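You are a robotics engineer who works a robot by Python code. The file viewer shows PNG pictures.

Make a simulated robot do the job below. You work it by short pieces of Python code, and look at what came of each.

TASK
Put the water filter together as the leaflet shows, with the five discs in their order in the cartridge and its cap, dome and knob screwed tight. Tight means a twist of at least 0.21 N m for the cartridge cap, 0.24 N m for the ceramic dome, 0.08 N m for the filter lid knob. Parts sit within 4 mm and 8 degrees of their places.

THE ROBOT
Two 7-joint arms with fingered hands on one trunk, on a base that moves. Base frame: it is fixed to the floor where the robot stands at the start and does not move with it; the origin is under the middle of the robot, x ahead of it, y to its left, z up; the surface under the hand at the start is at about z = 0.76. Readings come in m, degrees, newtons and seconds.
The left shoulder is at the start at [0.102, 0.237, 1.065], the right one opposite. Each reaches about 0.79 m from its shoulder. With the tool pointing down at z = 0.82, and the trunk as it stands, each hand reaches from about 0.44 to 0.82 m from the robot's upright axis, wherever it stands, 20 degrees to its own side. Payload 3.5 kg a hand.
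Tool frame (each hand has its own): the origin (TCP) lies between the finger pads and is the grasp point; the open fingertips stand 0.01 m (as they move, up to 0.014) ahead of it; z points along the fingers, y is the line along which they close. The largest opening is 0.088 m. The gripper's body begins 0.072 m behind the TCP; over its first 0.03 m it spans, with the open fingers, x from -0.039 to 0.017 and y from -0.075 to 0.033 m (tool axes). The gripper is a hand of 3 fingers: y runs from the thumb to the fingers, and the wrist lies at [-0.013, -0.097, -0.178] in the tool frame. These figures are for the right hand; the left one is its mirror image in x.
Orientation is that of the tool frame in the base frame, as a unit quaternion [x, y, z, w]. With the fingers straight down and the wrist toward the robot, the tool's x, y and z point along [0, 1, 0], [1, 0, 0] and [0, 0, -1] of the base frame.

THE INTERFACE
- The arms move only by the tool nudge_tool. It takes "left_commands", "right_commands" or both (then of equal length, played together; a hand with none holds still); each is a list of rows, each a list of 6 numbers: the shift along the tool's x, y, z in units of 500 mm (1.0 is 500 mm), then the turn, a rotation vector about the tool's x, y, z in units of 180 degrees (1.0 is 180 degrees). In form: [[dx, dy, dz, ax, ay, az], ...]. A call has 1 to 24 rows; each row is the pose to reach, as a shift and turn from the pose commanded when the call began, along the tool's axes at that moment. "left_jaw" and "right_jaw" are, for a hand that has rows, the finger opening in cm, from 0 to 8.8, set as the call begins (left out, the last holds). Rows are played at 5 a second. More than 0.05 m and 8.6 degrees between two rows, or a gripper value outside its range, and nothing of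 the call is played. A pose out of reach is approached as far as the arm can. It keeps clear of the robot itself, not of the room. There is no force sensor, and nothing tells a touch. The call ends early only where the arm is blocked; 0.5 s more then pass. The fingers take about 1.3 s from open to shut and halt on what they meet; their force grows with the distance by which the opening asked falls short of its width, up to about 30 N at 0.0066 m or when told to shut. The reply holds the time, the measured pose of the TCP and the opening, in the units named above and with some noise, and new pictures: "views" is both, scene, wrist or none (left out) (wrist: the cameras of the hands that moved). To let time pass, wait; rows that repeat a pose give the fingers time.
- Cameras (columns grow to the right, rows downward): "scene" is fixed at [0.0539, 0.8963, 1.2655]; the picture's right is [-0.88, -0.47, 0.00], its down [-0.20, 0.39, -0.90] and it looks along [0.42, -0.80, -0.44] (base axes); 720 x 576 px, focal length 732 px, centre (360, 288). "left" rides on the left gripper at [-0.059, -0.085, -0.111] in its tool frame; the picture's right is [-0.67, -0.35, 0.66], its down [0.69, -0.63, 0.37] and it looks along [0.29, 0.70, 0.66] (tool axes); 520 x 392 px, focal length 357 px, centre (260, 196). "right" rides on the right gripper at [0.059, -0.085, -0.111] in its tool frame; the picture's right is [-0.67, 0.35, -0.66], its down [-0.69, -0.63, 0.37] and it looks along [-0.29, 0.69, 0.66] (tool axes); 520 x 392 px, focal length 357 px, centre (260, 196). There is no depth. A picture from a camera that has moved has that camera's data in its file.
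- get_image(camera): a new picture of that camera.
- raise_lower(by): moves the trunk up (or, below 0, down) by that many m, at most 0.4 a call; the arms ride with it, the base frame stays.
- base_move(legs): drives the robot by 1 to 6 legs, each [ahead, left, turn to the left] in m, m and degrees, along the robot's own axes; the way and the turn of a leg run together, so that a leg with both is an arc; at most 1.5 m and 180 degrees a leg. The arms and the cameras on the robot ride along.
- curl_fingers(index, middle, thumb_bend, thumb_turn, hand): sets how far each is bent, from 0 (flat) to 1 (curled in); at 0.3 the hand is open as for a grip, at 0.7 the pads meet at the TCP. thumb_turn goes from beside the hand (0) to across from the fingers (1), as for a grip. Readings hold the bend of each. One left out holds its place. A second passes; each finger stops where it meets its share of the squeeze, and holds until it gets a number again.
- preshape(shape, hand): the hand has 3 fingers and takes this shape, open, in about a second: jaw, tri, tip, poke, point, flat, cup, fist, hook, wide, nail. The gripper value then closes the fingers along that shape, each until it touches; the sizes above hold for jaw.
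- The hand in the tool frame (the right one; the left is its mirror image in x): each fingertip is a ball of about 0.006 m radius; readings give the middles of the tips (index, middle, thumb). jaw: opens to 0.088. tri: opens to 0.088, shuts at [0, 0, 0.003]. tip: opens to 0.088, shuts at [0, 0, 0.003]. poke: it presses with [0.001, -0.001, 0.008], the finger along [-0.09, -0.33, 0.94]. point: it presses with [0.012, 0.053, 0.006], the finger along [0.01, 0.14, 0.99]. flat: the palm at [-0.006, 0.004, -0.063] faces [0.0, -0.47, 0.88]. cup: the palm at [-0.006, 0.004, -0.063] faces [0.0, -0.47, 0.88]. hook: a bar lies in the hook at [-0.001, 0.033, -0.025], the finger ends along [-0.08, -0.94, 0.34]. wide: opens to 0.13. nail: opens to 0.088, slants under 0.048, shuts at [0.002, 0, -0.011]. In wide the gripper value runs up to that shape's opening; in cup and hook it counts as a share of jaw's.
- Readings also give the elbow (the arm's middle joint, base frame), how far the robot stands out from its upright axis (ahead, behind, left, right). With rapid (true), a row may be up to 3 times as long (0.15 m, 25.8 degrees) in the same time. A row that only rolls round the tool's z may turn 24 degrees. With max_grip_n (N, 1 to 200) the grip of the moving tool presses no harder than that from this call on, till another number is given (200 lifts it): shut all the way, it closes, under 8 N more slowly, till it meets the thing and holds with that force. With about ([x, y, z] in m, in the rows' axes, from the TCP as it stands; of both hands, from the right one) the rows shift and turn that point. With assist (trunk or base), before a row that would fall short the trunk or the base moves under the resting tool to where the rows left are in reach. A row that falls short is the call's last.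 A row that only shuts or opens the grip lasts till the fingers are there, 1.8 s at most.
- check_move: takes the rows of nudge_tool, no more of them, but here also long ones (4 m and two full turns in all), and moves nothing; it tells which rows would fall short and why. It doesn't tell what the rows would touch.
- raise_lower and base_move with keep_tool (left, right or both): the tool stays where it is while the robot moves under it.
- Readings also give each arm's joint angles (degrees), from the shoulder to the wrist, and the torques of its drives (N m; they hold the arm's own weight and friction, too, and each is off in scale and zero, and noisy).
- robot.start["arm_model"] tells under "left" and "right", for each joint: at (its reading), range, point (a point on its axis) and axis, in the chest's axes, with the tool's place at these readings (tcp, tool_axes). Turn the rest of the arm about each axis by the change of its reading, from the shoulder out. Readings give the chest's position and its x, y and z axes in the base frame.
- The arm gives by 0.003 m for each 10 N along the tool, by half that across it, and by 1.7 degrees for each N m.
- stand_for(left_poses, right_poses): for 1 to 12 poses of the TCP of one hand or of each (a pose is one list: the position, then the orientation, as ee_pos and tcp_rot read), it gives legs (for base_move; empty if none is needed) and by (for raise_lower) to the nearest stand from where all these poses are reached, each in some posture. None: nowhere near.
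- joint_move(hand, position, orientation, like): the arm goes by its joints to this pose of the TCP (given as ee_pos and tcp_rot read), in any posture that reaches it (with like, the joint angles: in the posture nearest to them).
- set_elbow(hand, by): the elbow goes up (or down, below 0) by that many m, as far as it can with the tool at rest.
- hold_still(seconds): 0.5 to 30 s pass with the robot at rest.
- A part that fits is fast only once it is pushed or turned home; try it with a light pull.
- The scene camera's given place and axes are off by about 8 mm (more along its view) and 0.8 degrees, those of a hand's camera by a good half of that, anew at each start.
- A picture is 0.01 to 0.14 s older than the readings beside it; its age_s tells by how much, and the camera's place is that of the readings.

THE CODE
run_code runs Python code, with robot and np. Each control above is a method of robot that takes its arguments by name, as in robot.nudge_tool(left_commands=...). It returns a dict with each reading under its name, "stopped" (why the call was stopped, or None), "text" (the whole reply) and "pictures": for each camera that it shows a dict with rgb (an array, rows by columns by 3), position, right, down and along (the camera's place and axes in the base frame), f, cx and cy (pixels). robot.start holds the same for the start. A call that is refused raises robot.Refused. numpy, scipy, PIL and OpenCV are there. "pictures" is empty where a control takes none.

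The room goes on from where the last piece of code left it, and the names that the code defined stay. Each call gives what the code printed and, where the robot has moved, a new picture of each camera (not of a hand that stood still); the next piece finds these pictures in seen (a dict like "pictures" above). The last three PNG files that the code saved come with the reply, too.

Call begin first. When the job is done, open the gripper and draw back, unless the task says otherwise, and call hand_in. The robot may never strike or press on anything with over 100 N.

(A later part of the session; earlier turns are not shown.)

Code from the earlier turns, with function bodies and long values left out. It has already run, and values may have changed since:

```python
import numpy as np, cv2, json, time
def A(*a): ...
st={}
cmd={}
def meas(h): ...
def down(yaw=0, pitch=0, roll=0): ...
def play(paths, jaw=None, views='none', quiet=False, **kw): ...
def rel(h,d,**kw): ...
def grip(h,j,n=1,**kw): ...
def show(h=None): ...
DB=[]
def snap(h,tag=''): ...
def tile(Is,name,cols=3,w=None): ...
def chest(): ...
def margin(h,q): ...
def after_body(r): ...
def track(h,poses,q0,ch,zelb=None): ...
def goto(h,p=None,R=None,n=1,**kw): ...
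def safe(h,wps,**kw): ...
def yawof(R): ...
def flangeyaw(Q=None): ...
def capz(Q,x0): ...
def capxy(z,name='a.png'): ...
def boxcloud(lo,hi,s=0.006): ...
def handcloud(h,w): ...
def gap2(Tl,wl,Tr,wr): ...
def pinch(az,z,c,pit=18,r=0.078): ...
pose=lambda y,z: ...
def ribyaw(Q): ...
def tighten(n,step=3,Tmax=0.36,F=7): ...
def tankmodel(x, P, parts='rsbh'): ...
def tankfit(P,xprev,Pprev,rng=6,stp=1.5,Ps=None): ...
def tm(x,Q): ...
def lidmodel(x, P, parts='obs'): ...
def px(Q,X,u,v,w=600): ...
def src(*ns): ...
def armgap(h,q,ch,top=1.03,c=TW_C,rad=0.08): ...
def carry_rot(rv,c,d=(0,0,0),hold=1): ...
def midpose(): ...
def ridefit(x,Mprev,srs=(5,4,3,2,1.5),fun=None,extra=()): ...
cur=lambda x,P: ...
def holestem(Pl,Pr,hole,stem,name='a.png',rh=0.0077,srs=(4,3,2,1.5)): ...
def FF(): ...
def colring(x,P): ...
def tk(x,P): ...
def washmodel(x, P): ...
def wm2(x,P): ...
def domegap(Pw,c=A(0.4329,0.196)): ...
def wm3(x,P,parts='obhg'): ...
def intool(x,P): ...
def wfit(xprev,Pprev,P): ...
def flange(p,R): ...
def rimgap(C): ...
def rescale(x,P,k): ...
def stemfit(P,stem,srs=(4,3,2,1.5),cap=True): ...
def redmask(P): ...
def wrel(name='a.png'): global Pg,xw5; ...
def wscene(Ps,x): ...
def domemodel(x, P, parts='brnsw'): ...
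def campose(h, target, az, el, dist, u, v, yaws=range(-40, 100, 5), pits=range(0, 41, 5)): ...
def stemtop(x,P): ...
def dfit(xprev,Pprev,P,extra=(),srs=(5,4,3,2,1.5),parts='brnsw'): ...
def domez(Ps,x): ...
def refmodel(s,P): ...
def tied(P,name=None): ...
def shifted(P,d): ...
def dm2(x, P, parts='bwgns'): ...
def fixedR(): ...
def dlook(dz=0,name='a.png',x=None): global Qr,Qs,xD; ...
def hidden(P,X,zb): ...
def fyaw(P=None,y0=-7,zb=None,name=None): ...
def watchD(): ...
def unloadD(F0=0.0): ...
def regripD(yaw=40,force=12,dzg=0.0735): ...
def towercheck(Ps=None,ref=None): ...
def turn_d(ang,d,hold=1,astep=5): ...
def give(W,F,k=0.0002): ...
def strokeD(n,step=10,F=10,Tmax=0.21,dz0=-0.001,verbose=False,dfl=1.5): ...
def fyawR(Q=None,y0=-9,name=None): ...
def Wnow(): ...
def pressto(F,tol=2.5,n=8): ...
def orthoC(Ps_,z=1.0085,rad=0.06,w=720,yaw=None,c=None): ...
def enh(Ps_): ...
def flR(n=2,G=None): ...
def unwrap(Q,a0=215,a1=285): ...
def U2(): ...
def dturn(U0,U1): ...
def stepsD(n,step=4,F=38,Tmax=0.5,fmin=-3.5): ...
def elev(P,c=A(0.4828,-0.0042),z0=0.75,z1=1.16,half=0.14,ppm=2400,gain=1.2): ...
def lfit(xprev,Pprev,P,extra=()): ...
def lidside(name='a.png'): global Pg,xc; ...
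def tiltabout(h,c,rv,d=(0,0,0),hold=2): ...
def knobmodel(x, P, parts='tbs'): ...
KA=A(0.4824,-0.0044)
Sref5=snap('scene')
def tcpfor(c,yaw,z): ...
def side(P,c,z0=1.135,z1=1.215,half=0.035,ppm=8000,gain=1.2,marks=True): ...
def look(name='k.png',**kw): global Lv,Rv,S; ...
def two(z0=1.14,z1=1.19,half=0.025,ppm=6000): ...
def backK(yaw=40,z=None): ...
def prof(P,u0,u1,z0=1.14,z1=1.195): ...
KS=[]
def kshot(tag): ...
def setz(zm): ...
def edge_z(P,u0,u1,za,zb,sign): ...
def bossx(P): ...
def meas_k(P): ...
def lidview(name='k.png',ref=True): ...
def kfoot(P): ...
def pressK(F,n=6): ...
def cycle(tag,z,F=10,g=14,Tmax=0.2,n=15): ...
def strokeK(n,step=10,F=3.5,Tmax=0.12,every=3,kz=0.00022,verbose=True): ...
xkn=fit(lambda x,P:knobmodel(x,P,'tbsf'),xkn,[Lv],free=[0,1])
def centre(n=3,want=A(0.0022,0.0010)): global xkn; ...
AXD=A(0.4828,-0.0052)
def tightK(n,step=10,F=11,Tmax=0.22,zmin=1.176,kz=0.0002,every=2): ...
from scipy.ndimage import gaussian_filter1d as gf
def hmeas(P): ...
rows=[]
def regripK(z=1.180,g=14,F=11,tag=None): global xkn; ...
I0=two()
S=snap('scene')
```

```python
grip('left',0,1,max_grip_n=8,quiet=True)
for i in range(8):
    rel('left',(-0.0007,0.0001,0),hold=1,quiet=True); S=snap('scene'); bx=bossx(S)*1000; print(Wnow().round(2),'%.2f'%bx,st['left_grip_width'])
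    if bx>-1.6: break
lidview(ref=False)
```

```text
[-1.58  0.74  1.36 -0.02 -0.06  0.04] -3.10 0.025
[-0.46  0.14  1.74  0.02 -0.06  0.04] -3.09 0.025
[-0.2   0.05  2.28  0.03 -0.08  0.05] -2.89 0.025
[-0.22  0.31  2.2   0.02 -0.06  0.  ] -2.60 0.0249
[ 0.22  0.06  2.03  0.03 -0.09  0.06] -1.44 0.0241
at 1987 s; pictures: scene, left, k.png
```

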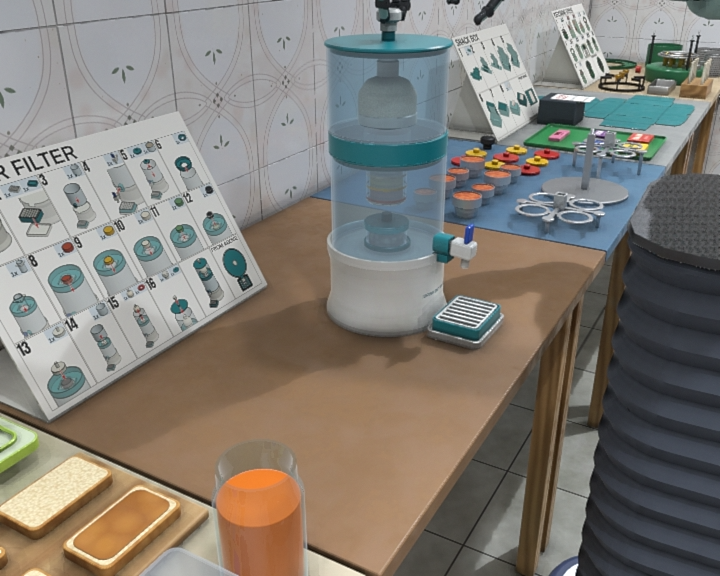

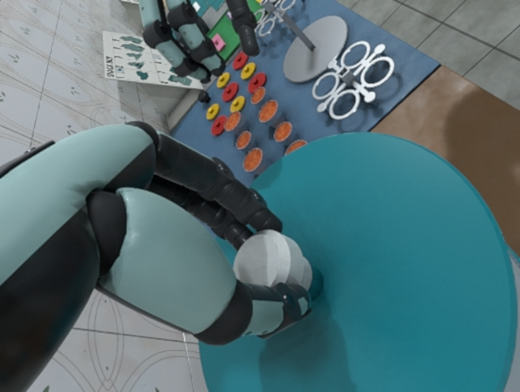

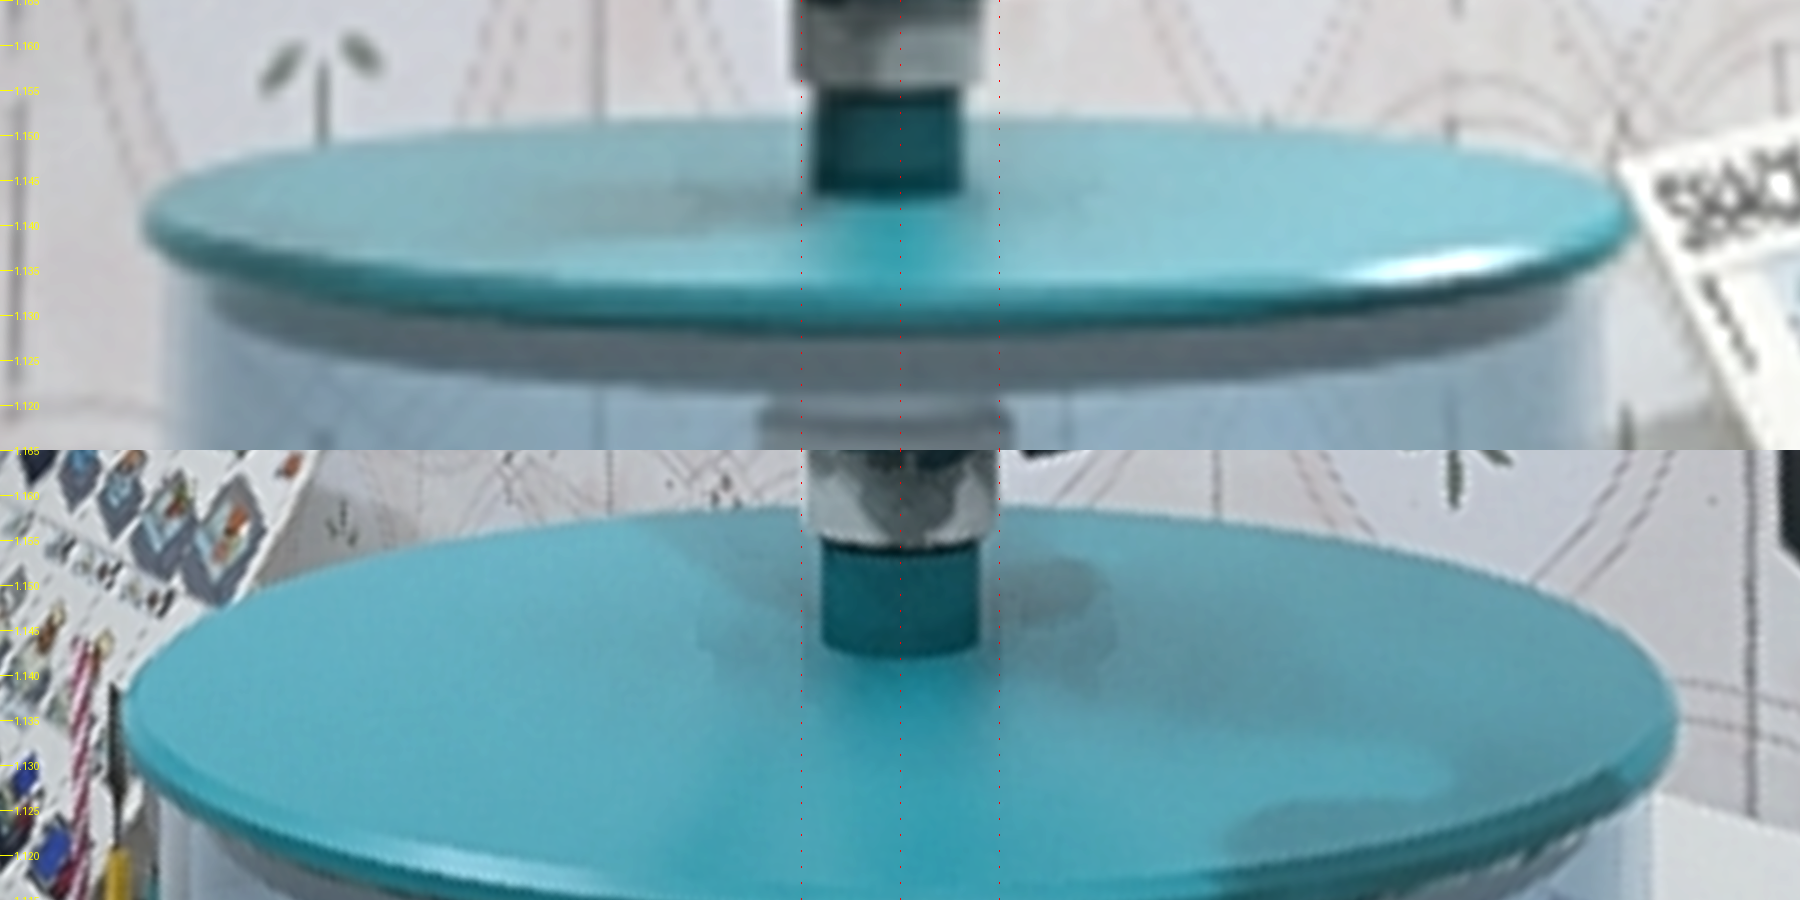

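```python
AXD=A(0.4838,-0.0049)
regripK(1.1798,g=16,F=13,tag='seated')
I0=two()
LK10=tightK(6,step=8,F=13,zmin=1.1745,Tmax=0.27,every=2)
tile([I0]+tightK.IM+[two()],'k2.png',6)
print([round(float(1000*(hmeas(P)[4]-hmeas(P)[2])),2) for P in DB[-30:] if P['h']=='right'])
```

```text
back None [ 0.4837 -0.0049  1.1809] [-0.5  -0.57  0.74 -0.   -0.02 -0.01]
knob in tool [0.0023 0.0009 0.0241] med 0.22
0.0257 [[-0.0043, 0.0181, 0.0034], [0.009, 0.018, 0.003], [-0.0004, -0.0204, 0.0025]] [-0.39 -1.49  0.49  0.08 -0.03 -0.03] [0.     0.     1.1782]
press [-1.23 -2.57 13.01  0.07  0.05  0.02] [ 0.4829 -0.0063  1.1791] 0.0238
  32.0 zc 1.1719 z 1.1787 F [-1.6 -1.4 12.5] Tz 0.147 dt7 -0.155 az 0.00 w 0.0238 boss u -1.04 in tool [ 1.3  0.5 22.7]
  24.0 zc 1.1718 z 1.1768 F [-1.3 -1.3 12.1] Tz 0.173 dt7 -0.195 az 0.34 w 0.0243 boss u -1.12 in tool [ 1.  -0.2 20.8]
  16.0 zc 1.1716 z 1.1765 F [-0.4 -1.1 12.7] Tz 0.155 dt7 -0.191 az 0.26 w 0.0248 boss u -0.97 in tool [ 1.9 -0.2 20.5]
   8.0 zc 1.1715 z 1.1781 F [ 0.1 -1.5 12.6] Tz 0.103 dt7 -0.175 az 0.35 w 0.0254 boss u -1.61 in tool [ 3.9  1.5 22.1]
  -0.0 zc 1.1714 z 1.1767 F [-1.4 -1.8 14.2] Tz 0.149 dt7 -0.226 az 0.32 w 0.0254 boss u -1.54 in tool [ 3.8  0.  20.7]
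  -8.0 zc 1.1717 z 1.1765 F [ 0.1 -0.4 10.6] Tz 0.195 dt7 -0.195 az 0.62 w 0.0257 boss u -1.12 in tool [ 2.7 -0.5 20.5]
mean Tz 0.154 dt7 -0.189
[12.57, 12.62, 12.59, 12.13, 12.75, 12.67, 12.64]
at 2004 s; pictures: scene, left, k.png, k2.png
```

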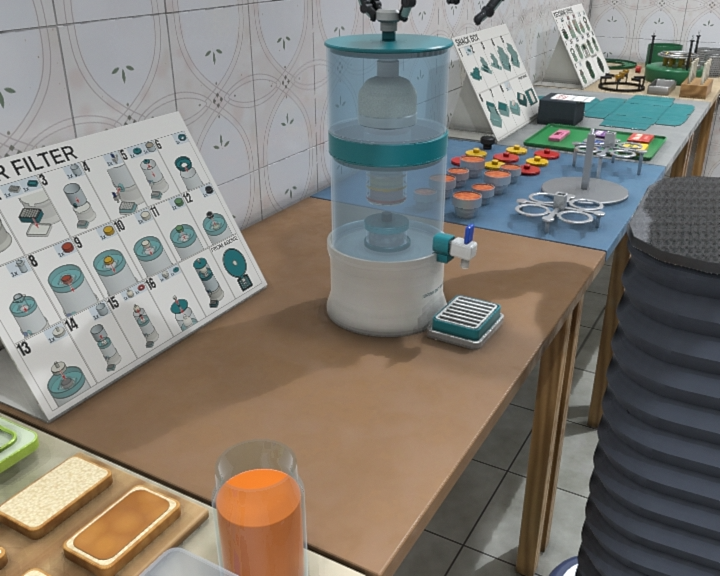

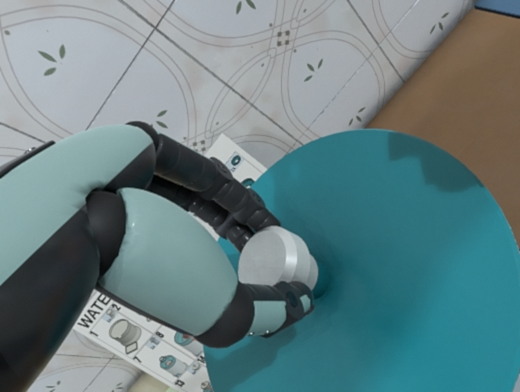

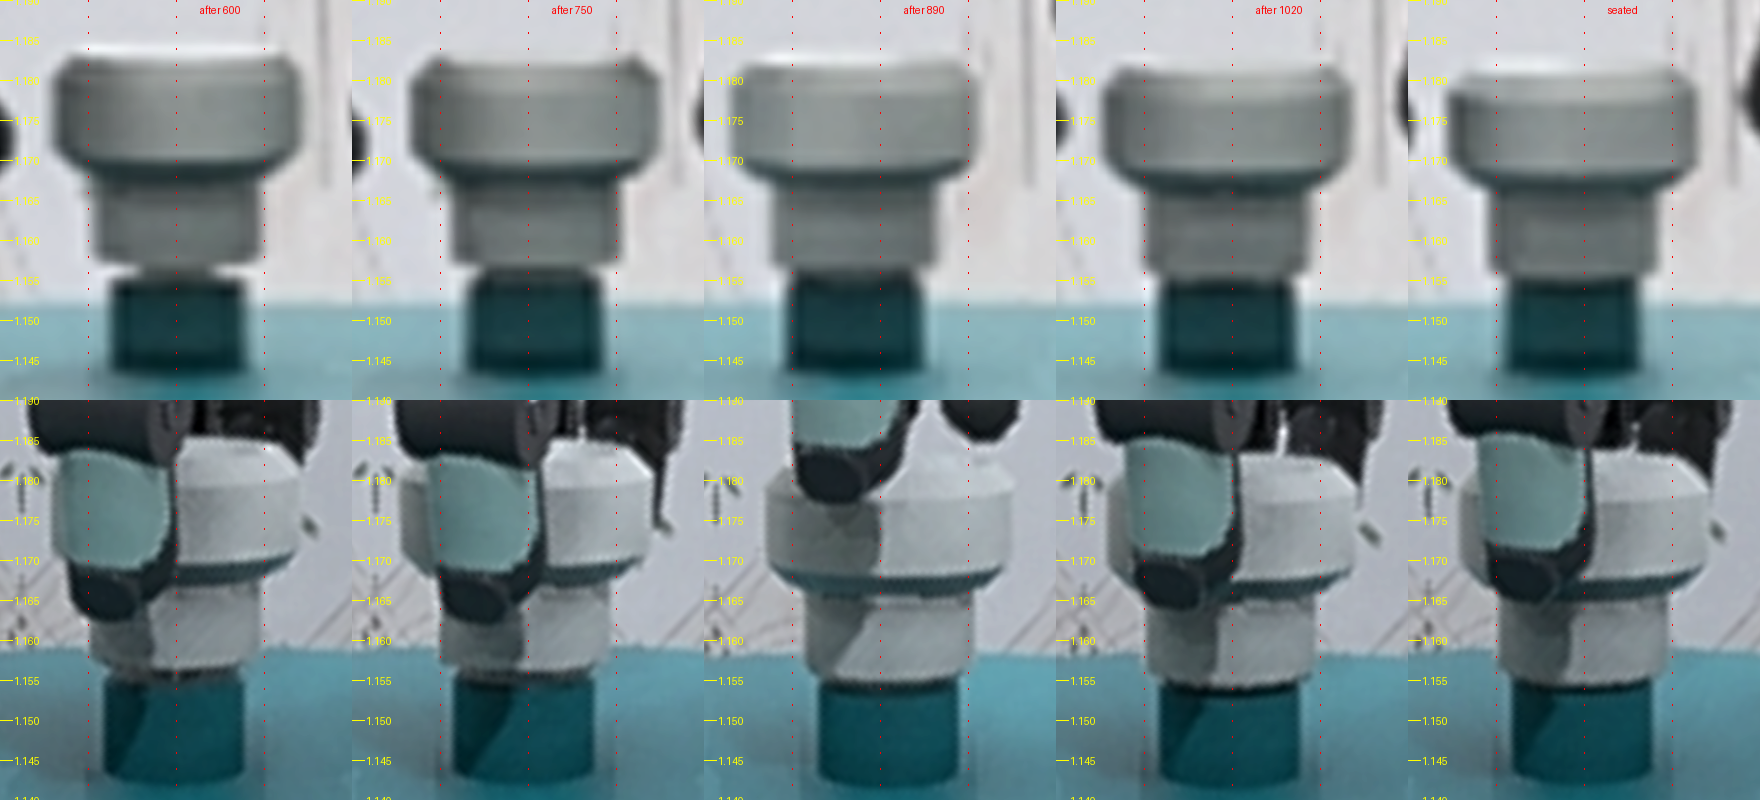

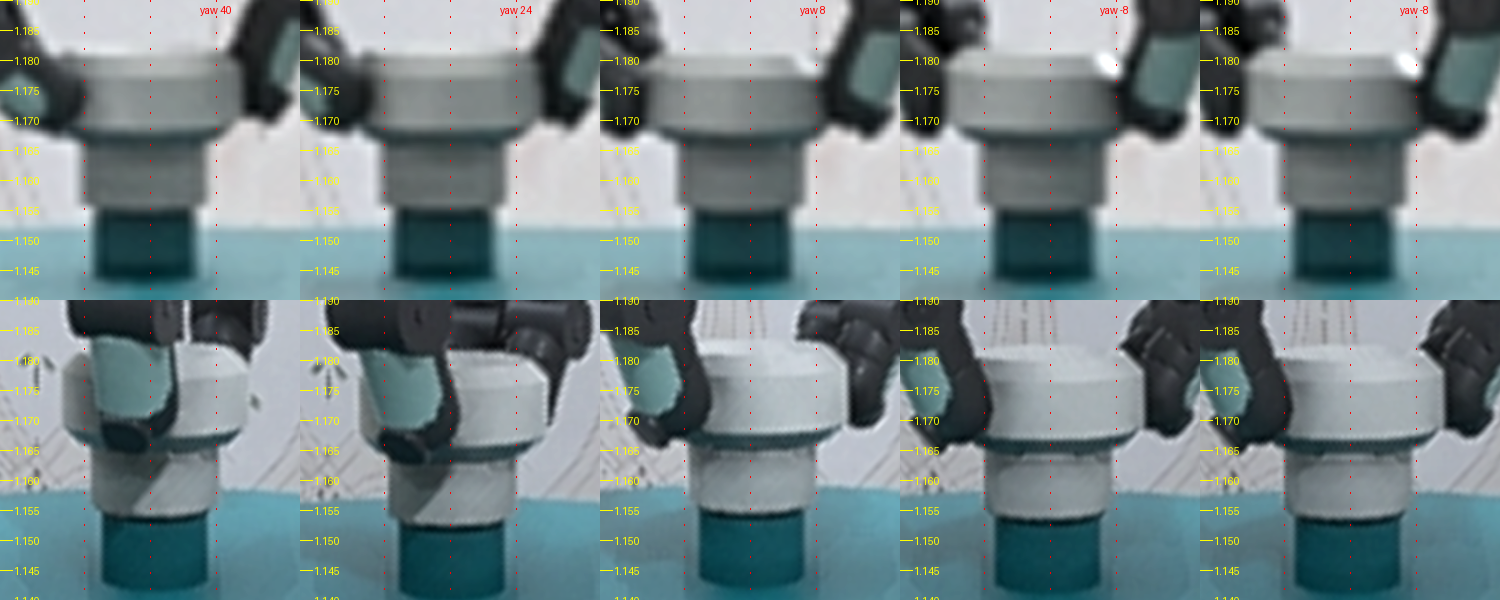

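```python
grip('left',0,1,max_grip_n=20,quiet=True); print(st['left_grip_width'],Wnow().round(2))
pressK(18,n=3)
LK11=tightK(4,step=5,F=18,zmin=1.174,Tmax=0.29,every=2)
tile(tightK.IM+[two()],'k2.png',6)
pressK(0.5)
grip('left',0,1,max_grip_n=7,quiet=True)
S=snap('scene'); towercheck(S,Sref5); print(bossx(S)*1000)
lidview(ref=False)
```

```text
0.0257 [-0.53  0.19 10.86  0.03  0.04  0.13]
press [-0.88 -0.51 16.72  0.11  0.05  0.14] [ 0.4827 -0.0071  1.1761] 0.0243
 -13.0 zc 1.1702 z 1.1762 F [-2.  -0.6 17. ] Tz 0.177 dt7 -0.244 az 0.34 w 0.0242 boss u -1.11 in tool [ 4.   1.1 20.2]
 -18.0 zc 1.1700 z 1.1761 F [-2.6 -0.1 14.6] Tz 0.171 dt7 -0.172 az 0.43 w 0.0237 boss u -1.90 in tool [ 5.4  1.2 20.1]
 -23.0 zc 1.1693 z 1.1758 F [-3.5  0.3 17.1] Tz 0.283 dt7 -0.270 az 0.41 w 0.024 boss u -1.89 in tool [ 5.4  0.9 19.8]
 -28.0 zc 1.1691 z 1.1763 F [-4.3 -0.  14.5] Tz 0.235 dt7 -0.237 az 0.26 w 0.0238 boss u -1.94 in tool [ 6.1  1.4 20.3]
STOP
mean Tz 0.216 dt7 -0.231
press [-1.47 -0.86  0.52  0.01 -0.05  0.01] [ 0.4817 -0.0077  1.1766] 0.0228
{'stand': [-0.5, -0.25], 'tap': [0.0, 0.0], 'collar': [-0.5, 0.25], 'collarR': [-0.75, 0.0], 'upper': [-1.0, 0.5]}
-2.8359375432406257
at 2012 s; pictures: scene, left, k2.png, k.png
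```

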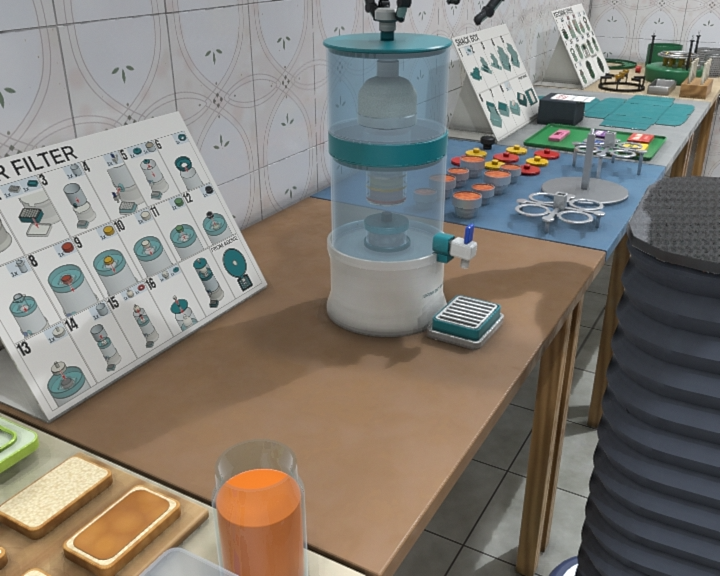

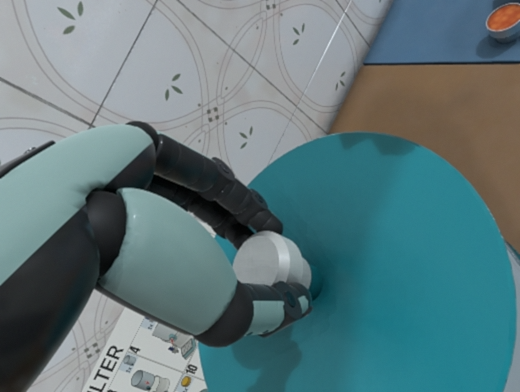

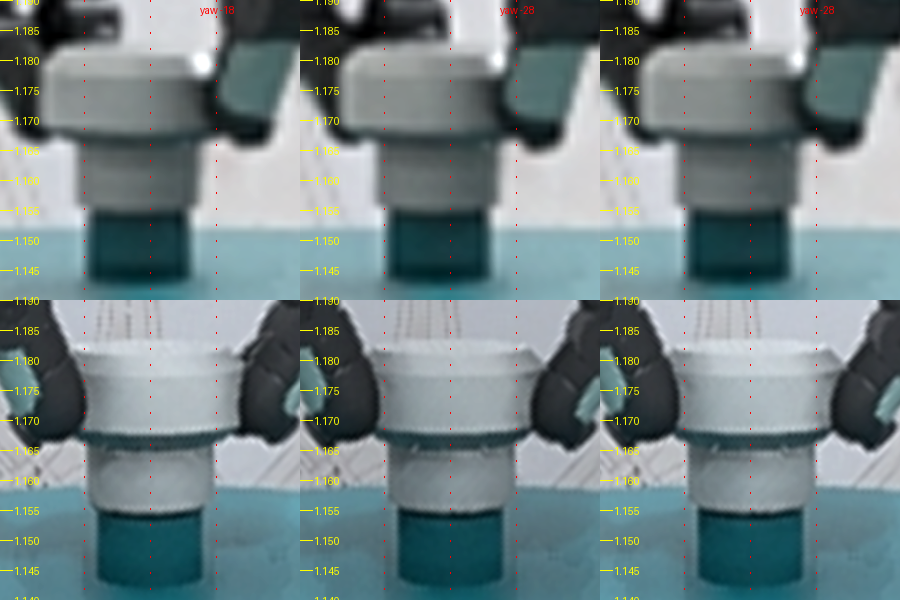

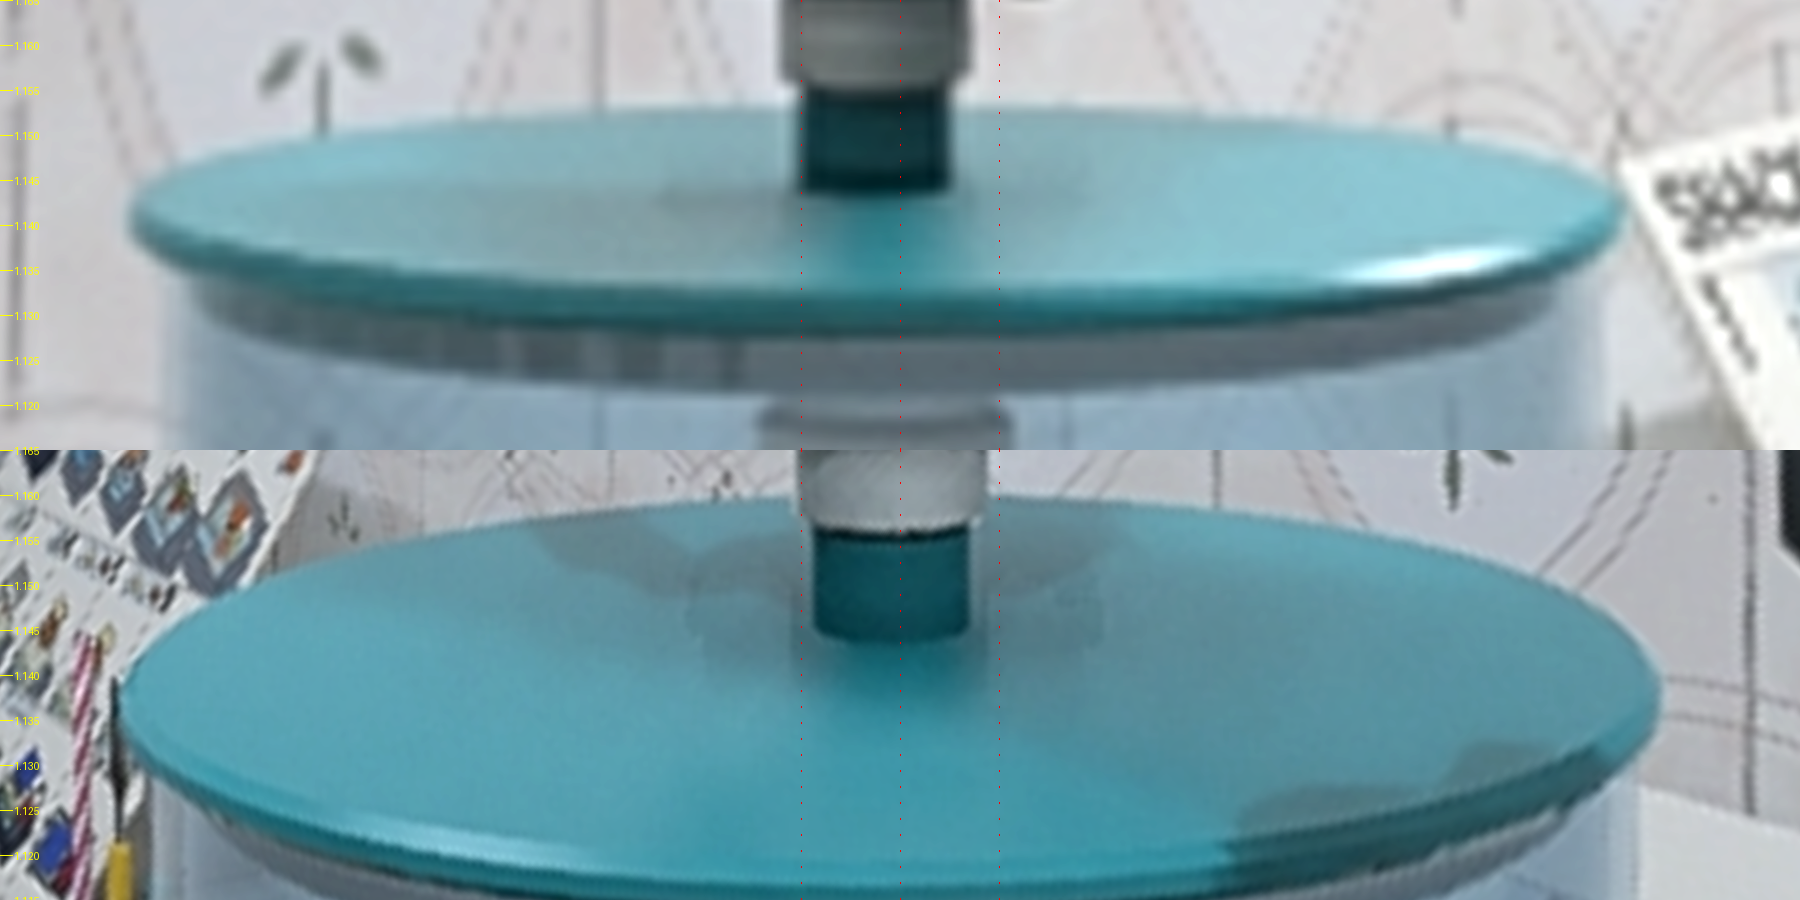

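```python
grip('left',4.4,2,quiet=True)
setz(1.179); xkn[:2]=A(0.485,-0.003); centre(want=A(0.002,0.0006))
grip('left',3.5,1,max_grip_n=5,quiet=True)
grip('left',0,4,max_grip_n=5,quiet=True); print(st['left_grip_width'],Wnow().round(2))
def edgesx(P,z0,z1,ch=None,rad=0.083,w=0.007):
    side(P,KA,z0,z1,0.1,10000,marks=False); im=side.im.astype(float)
    g=im.mean(0); u=(np.arange(g.shape[0])+.5)/1e4-0.1
    d=np.linalg.norm(np.gradient(gf(g,4,axis=0),axis=0),axis=1)
    l=abs(u+rad)<w; r=abs(u-rad)<w
    return u[l][np.argmax(d[l])],u[r][np.argmax(d[r])]
S=snap('scene'); print(bossx(S)*1000)
for i in range(6):
    rel('left',(-0.0002,-0.0006,0),hold=1,quiet=True); S=snap('scene'); bx=bossx(S)*1000; print(Wnow().round(2),'%.2f'%bx,st['left_grip_width'])
    if bx>-1.7: break
lidview(ref=False)
```

```text
knob in tool [0.0063 0.002  0.0225] med 0.24
knob in tool [0.0013 0.     0.0222] med 0.22
0.0273 [-0.11 -0.06 -0.1  -0.   -0.   -0.02]
-2.93325017331116
[-0.23  0.13 -0.23  0.01 -0.02  0.01] -2.95 0.0272
[-0.13  0.58  1.22 -0.02 -0.02  0.02] -2.69 0.027
[-0.83  0.59  0.99  0.01 -0.05  0.07] -1.47 0.027
at 2018 s; pictures: scene, k.png
```

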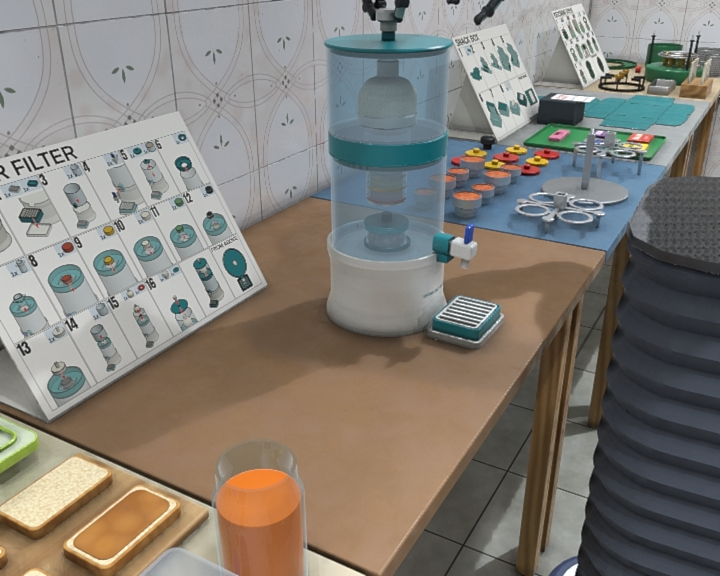

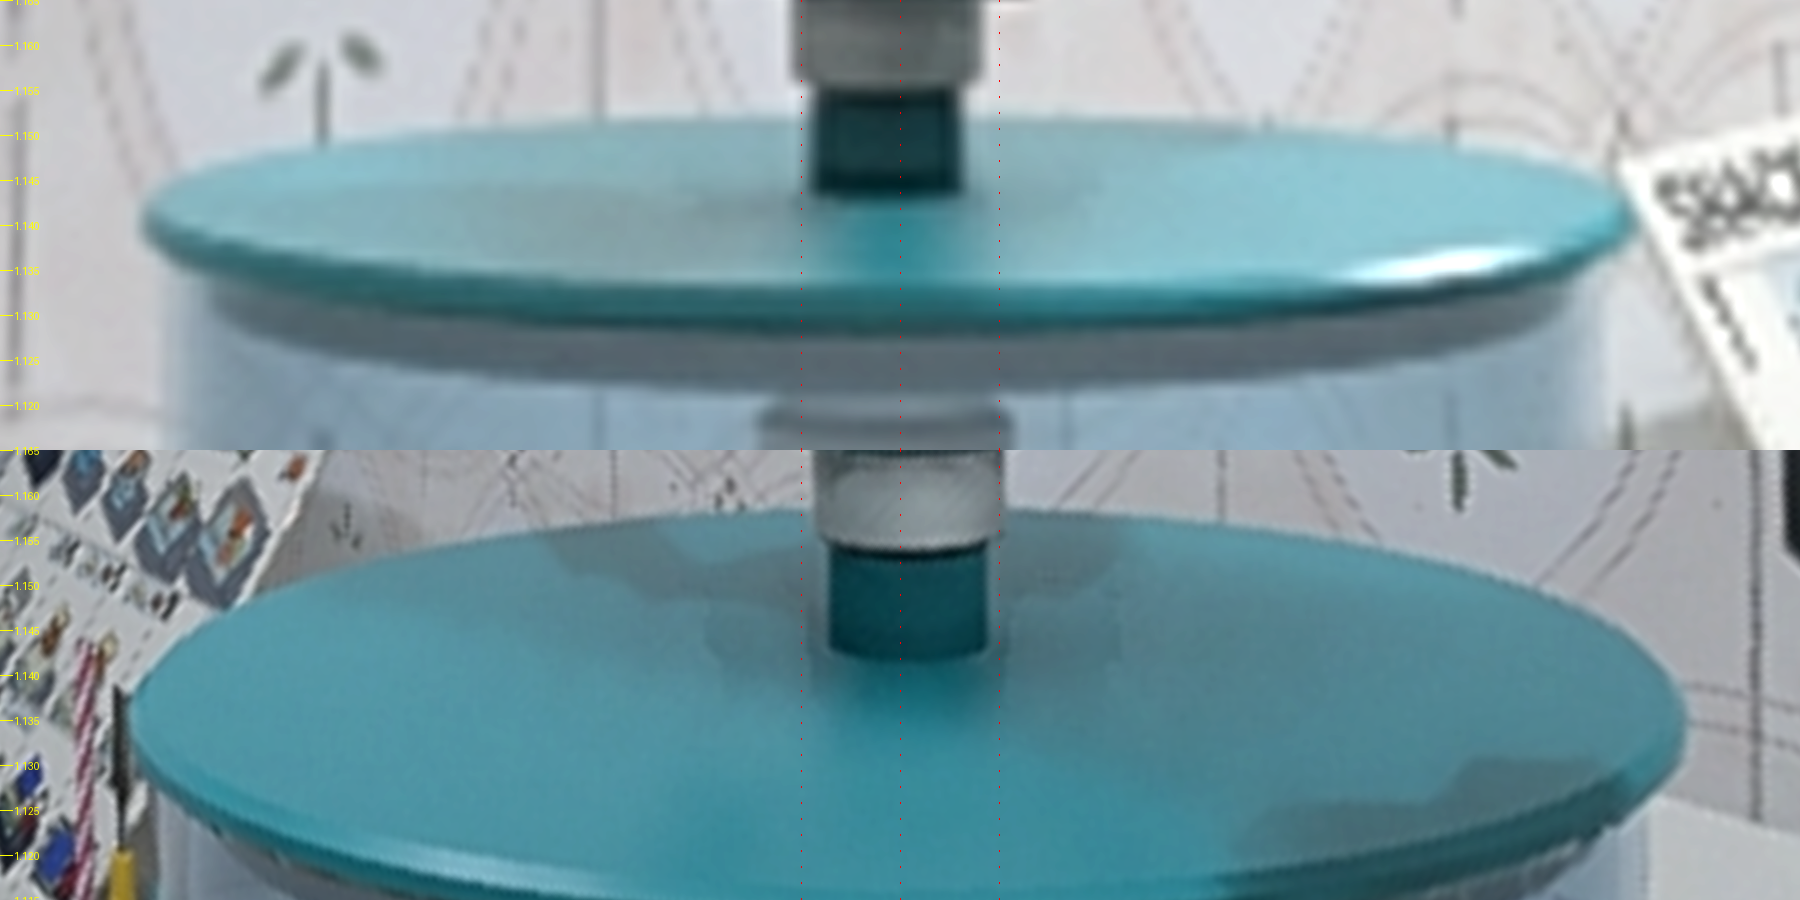

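```python
grip('left',5.0,2,quiet=True)
p,R=cmd['left']
r=safe('left',[(p+A(0,0,0.045),R),(A(0.47,0.20,1.23),down(-40))],step=0.02)
print(r['stopped']); show()
S=snap('scene'); towercheck(S,Sref5); towercheck(S); print(bossx(S)*1000)
tile([side(Sref5,KA,0.75,1.19,0.14,3000),side(S,KA,0.75,1.19,0.14,3000)],'k.png',2)
```

```text
None
left p [0.4711 0.2023 1.231 ] err mm [1.1 2.3 1. ] aerr [ 0.   0.  -0.1] w 0.0491 q [98.7, 82.1, -71.4, 104.2, 128.0, -74.6, 27.6] elb [0.1884, 0.4553, 1.3484]
right p [ 0.4378 -0.1647  1.1748] err mm [0.3524 0.566  3.6139] aerr [-0.02  0.21  0.1 ] w 0.0361 q [45.6, 79.9, -31.4, 127.5, 88.3, -32.0, 20.8] elb [0.1454, -0.5287, 1.217]
{'stand': [0.0, 0.0], 'tap': [0.0, 0.0], 'collar': [-0.5, 0.25], 'collarR': [-0.75, 0.0], 'upper': [-1.0, 0.5]}
{'stand': [0.75, -0.25], 'tap': [0.0, 0.25], 'collar': [0.25, 0.25], 'collarR': [0.25, 0.25], 'upper': [-0.25, 0.0]}
-1.4807282032397742
at 2023 s; pictures: scene, left, k.png
```

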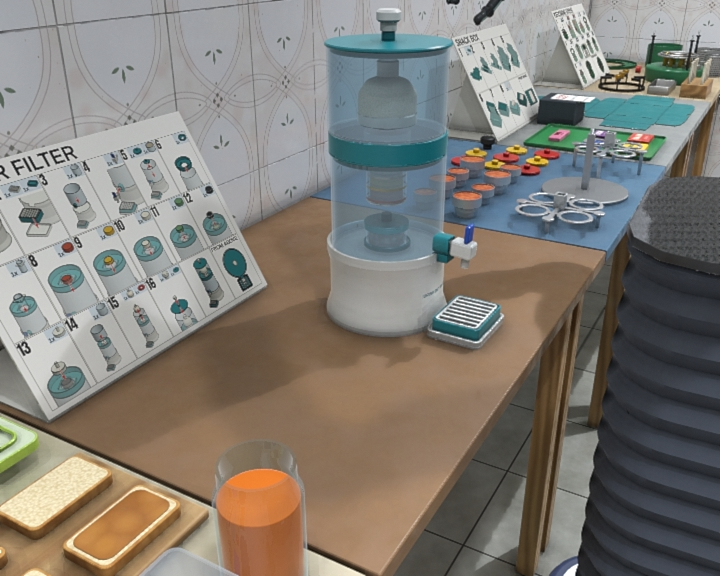

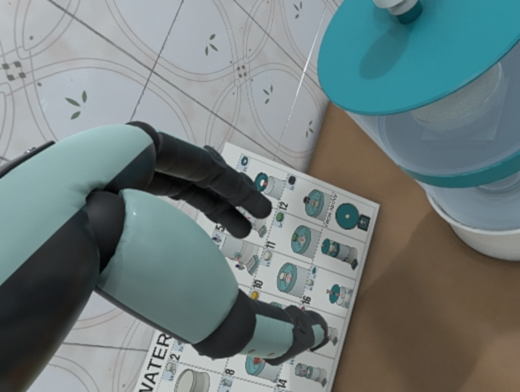

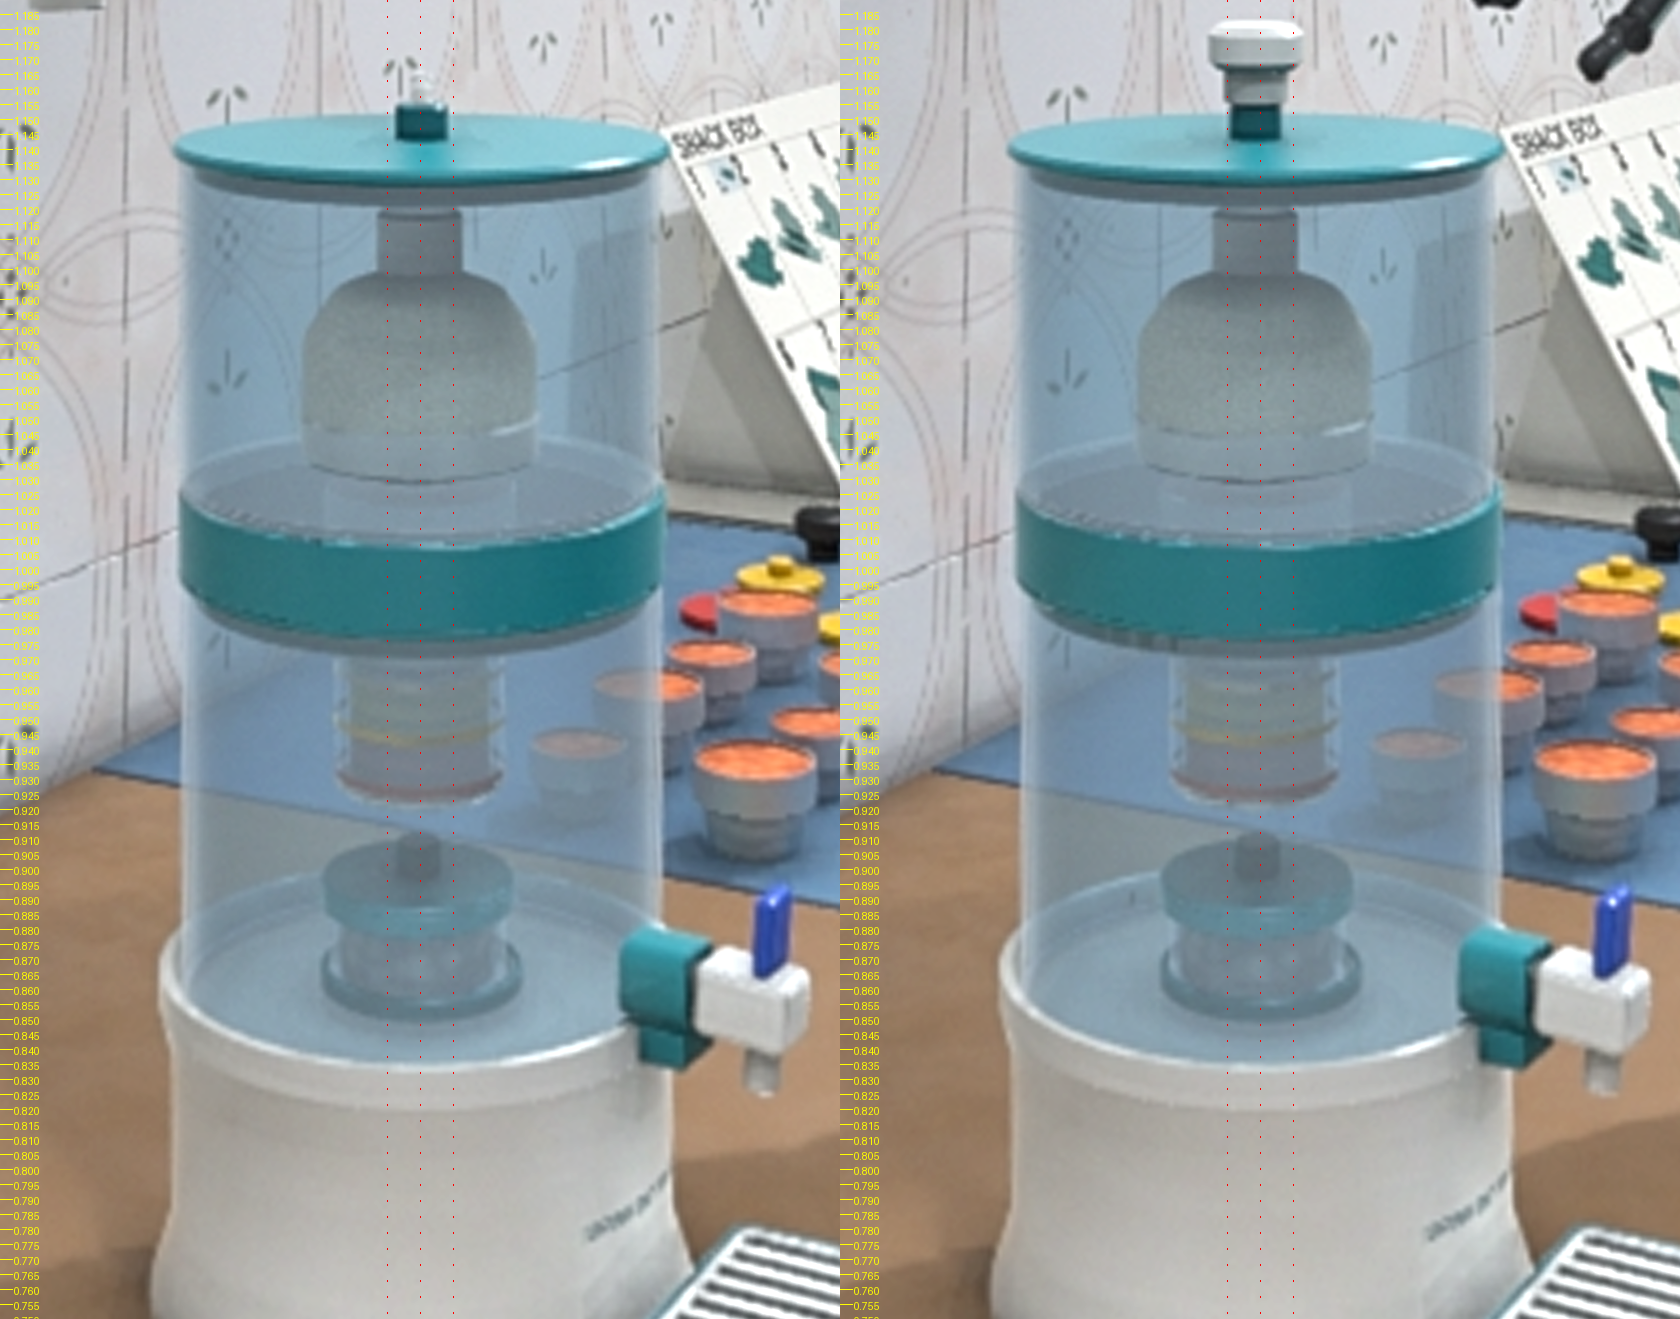

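```python
p,R=cmd['right']
r=safe('right',[(p+A(-0.0,-0.08,0.0),R)],step=0.025)
after_body(robot.base_move(legs=[[-0.17,0,0]]))
show()
ch=chest(); print(ch[0])
for tgz,el in ((1.0,15),(0.88,18)):
  for az in (-165,-155):
    for dist in (0.32,0.38):
        T=campose('right',A(KA[0],KA[1],tgz),az,el,dist,165,120); p,R=T
        cl=p+R.apply(handcloud('right',0.036))
        Q=track('right',[T],A(st['right_joint angles']),ch)
        print(tgz,az,dist,'tower gap %.3f'%(np.hypot(cl[:,0]-KA[0],cl[:,1]-KA[1]).min()-0.088),'zmin %.3f'%cl[:,2].min(),None if Q is None else (Q[0].round(0),margin('right',Q[0]).min().round(0)))
```

```text
left p [0.2992 0.2018 1.2324] err mm [0. 0. 0.] aerr [0. 0. 0.] w 0.0491 q [98.7, 82.0, -71.3, 104.2, 127.9, -74.5, 27.7] elb [0.0191, 0.4597, 1.3522]
right p [ 0.2646 -0.2445  1.1721] err mm [0. 0. 0.] aerr [0. 0. 0.] w 0.0361 q [26.7, 87.2, -14.8, 120.6, 123.9, -31.5, -16.3] elb [-0.0791, -0.5484, 1.2311]
[-0.2009 -0.0143  1.2327]
yaw,pitch,u,v [ 15.  30. 178. 127.] tcp [ 0.324 -0.108  1.029]
1.0 -165 0.32 tower gap 0.062 zmin 1.002 (array([ 33.,  32., -35., 120.,  27., -80.,  67.]), np.float64(24.0))
yaw,pitch,u,v [ 15.  30. 178. 127.] tcp [ 0.268 -0.123  1.045]
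1.0 -165 0.38 tower gap 0.118 zmin 1.017 (array([ 22.,  23., -25., 133.,  29., -90.,  56.]), np.float64(11.0))
yaw,pitch,u,v [ 25.  30. 178. 127.] tcp [ 0.344 -0.134  1.029]
1.0 -155 0.32 tower gap 0.062 zmin 1.002 (array([ 33.,  39., -29., 115.,  39., -62.,  49.]), np.float64(29.0))
yaw,pitch,u,v [ 25.  30. 178. 127.] tcp [ 0.292 -0.158  1.045]
1.0 -155 0.38 tower gap 0.118 zmin 1.017 (array([ 21.,  33., -16., 128.,  45., -74.,  40.]), np.float64(16.0))
yaw,pitch,u,v [ 15.  25. 187. 118.] tcp [ 0.323 -0.108  0.914]
0.88 -165 0.32 tower gap 0.062 zmin 0.889 (array([ 36.,  39., -54., 108.,  14., -65.,  81.]), np.float64(36.0))
yaw,pitch,u,v [ 15.  25. 187. 118.] tcp [ 0.268 -0.123  0.933]
0.88 -165 0.38 tower gap 0.117 zmin 0.908 (array([ 18.,  32., -37., 122.,  16., -71.,  63.]), np.float64(22.0))
yaw,pitch,u,v [ 25.  25. 187. 118.] tcp [ 0.344 -0.134  0.914]
0.88 -155 0.32 tower gap 0.062 zmin 0.889 (array([ 37.,  45., -51., 103.,  22., -45.,  63.]), np.float64(41.0))
yaw,pitch,u,v [ 25.  25. 187. 118.] tcp [ 0.292 -0.158  0.933]
0.88 -155 0.38 tower gap 0.117 zmin 0.908 (array([ 18.,  38., -30., 117.,  32., -55.,  42.]), np.float64(27.0))
at 2026 s; pictures: scene, right, left
```

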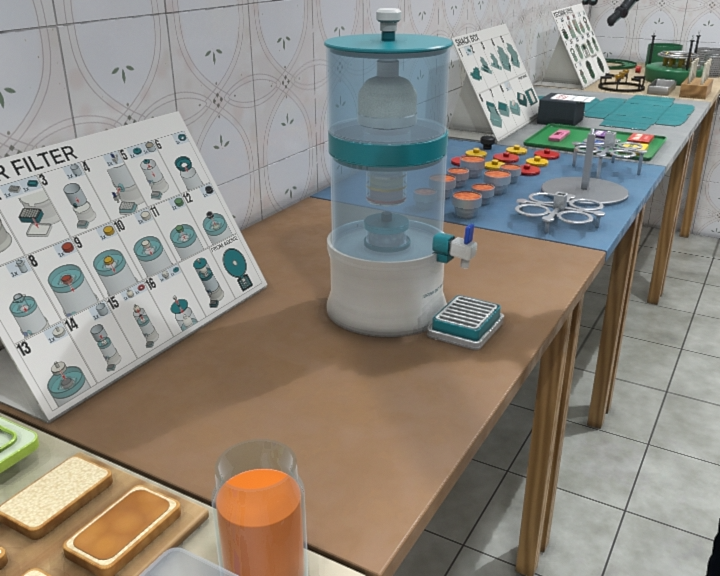

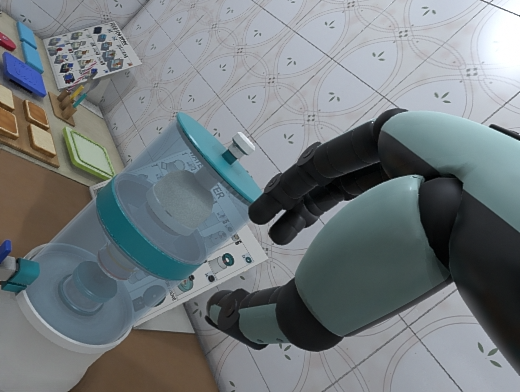

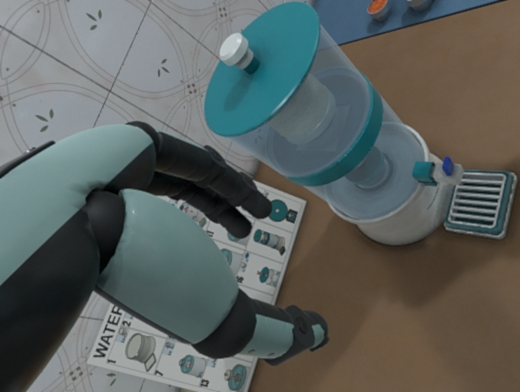

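```python
VW=[]
for tgz,el in ((1.02,15),(0.88,18)):
    T=campose('right',A(KA[0],KA[1],tgz),-155,el,0.35,150,170)
    r=safe('right',[T],step=0.025); r=goto('right',*T)
    VW.append(snap('right'))
show()
tile([side(VW[0],KA,0.88,1.19,0.13,3600),side(VW[1],KA,0.72,1.03,0.13,3600)],'k.png',2)
```

```text
yaw,pitch,u,v [ 25.  35. 154. 150.] tcp [ 0.322 -0.144  1.068]
yaw,pitch,u,v [ 25.  35. 140. 164.] tcp [ 0.326 -0.142  0.946]
left p [0.3003 0.2025 1.2305] err mm [ 1.1  0.7 -1.9] aerr [-0.05  0.1  -0.  ] w 0.0491 q [98.7, 82.1, -71.3, 104.3, 127.9, -74.5, 27.8] elb [0.0191, 0.4597, 1.3522]
right p [ 0.3258 -0.1417  0.9442] err mm [-0.6582  0.5161 -1.7841] aerr [ 0.   -0.16 -0.17] w 0.0361 q [22.9, 42.2, -37.8, 112.6, 11.8, -40.8, 56.9] elb [-0.0363, -0.435, 1.0205]
at 2032 s; pictures: scene, right, k.png
```

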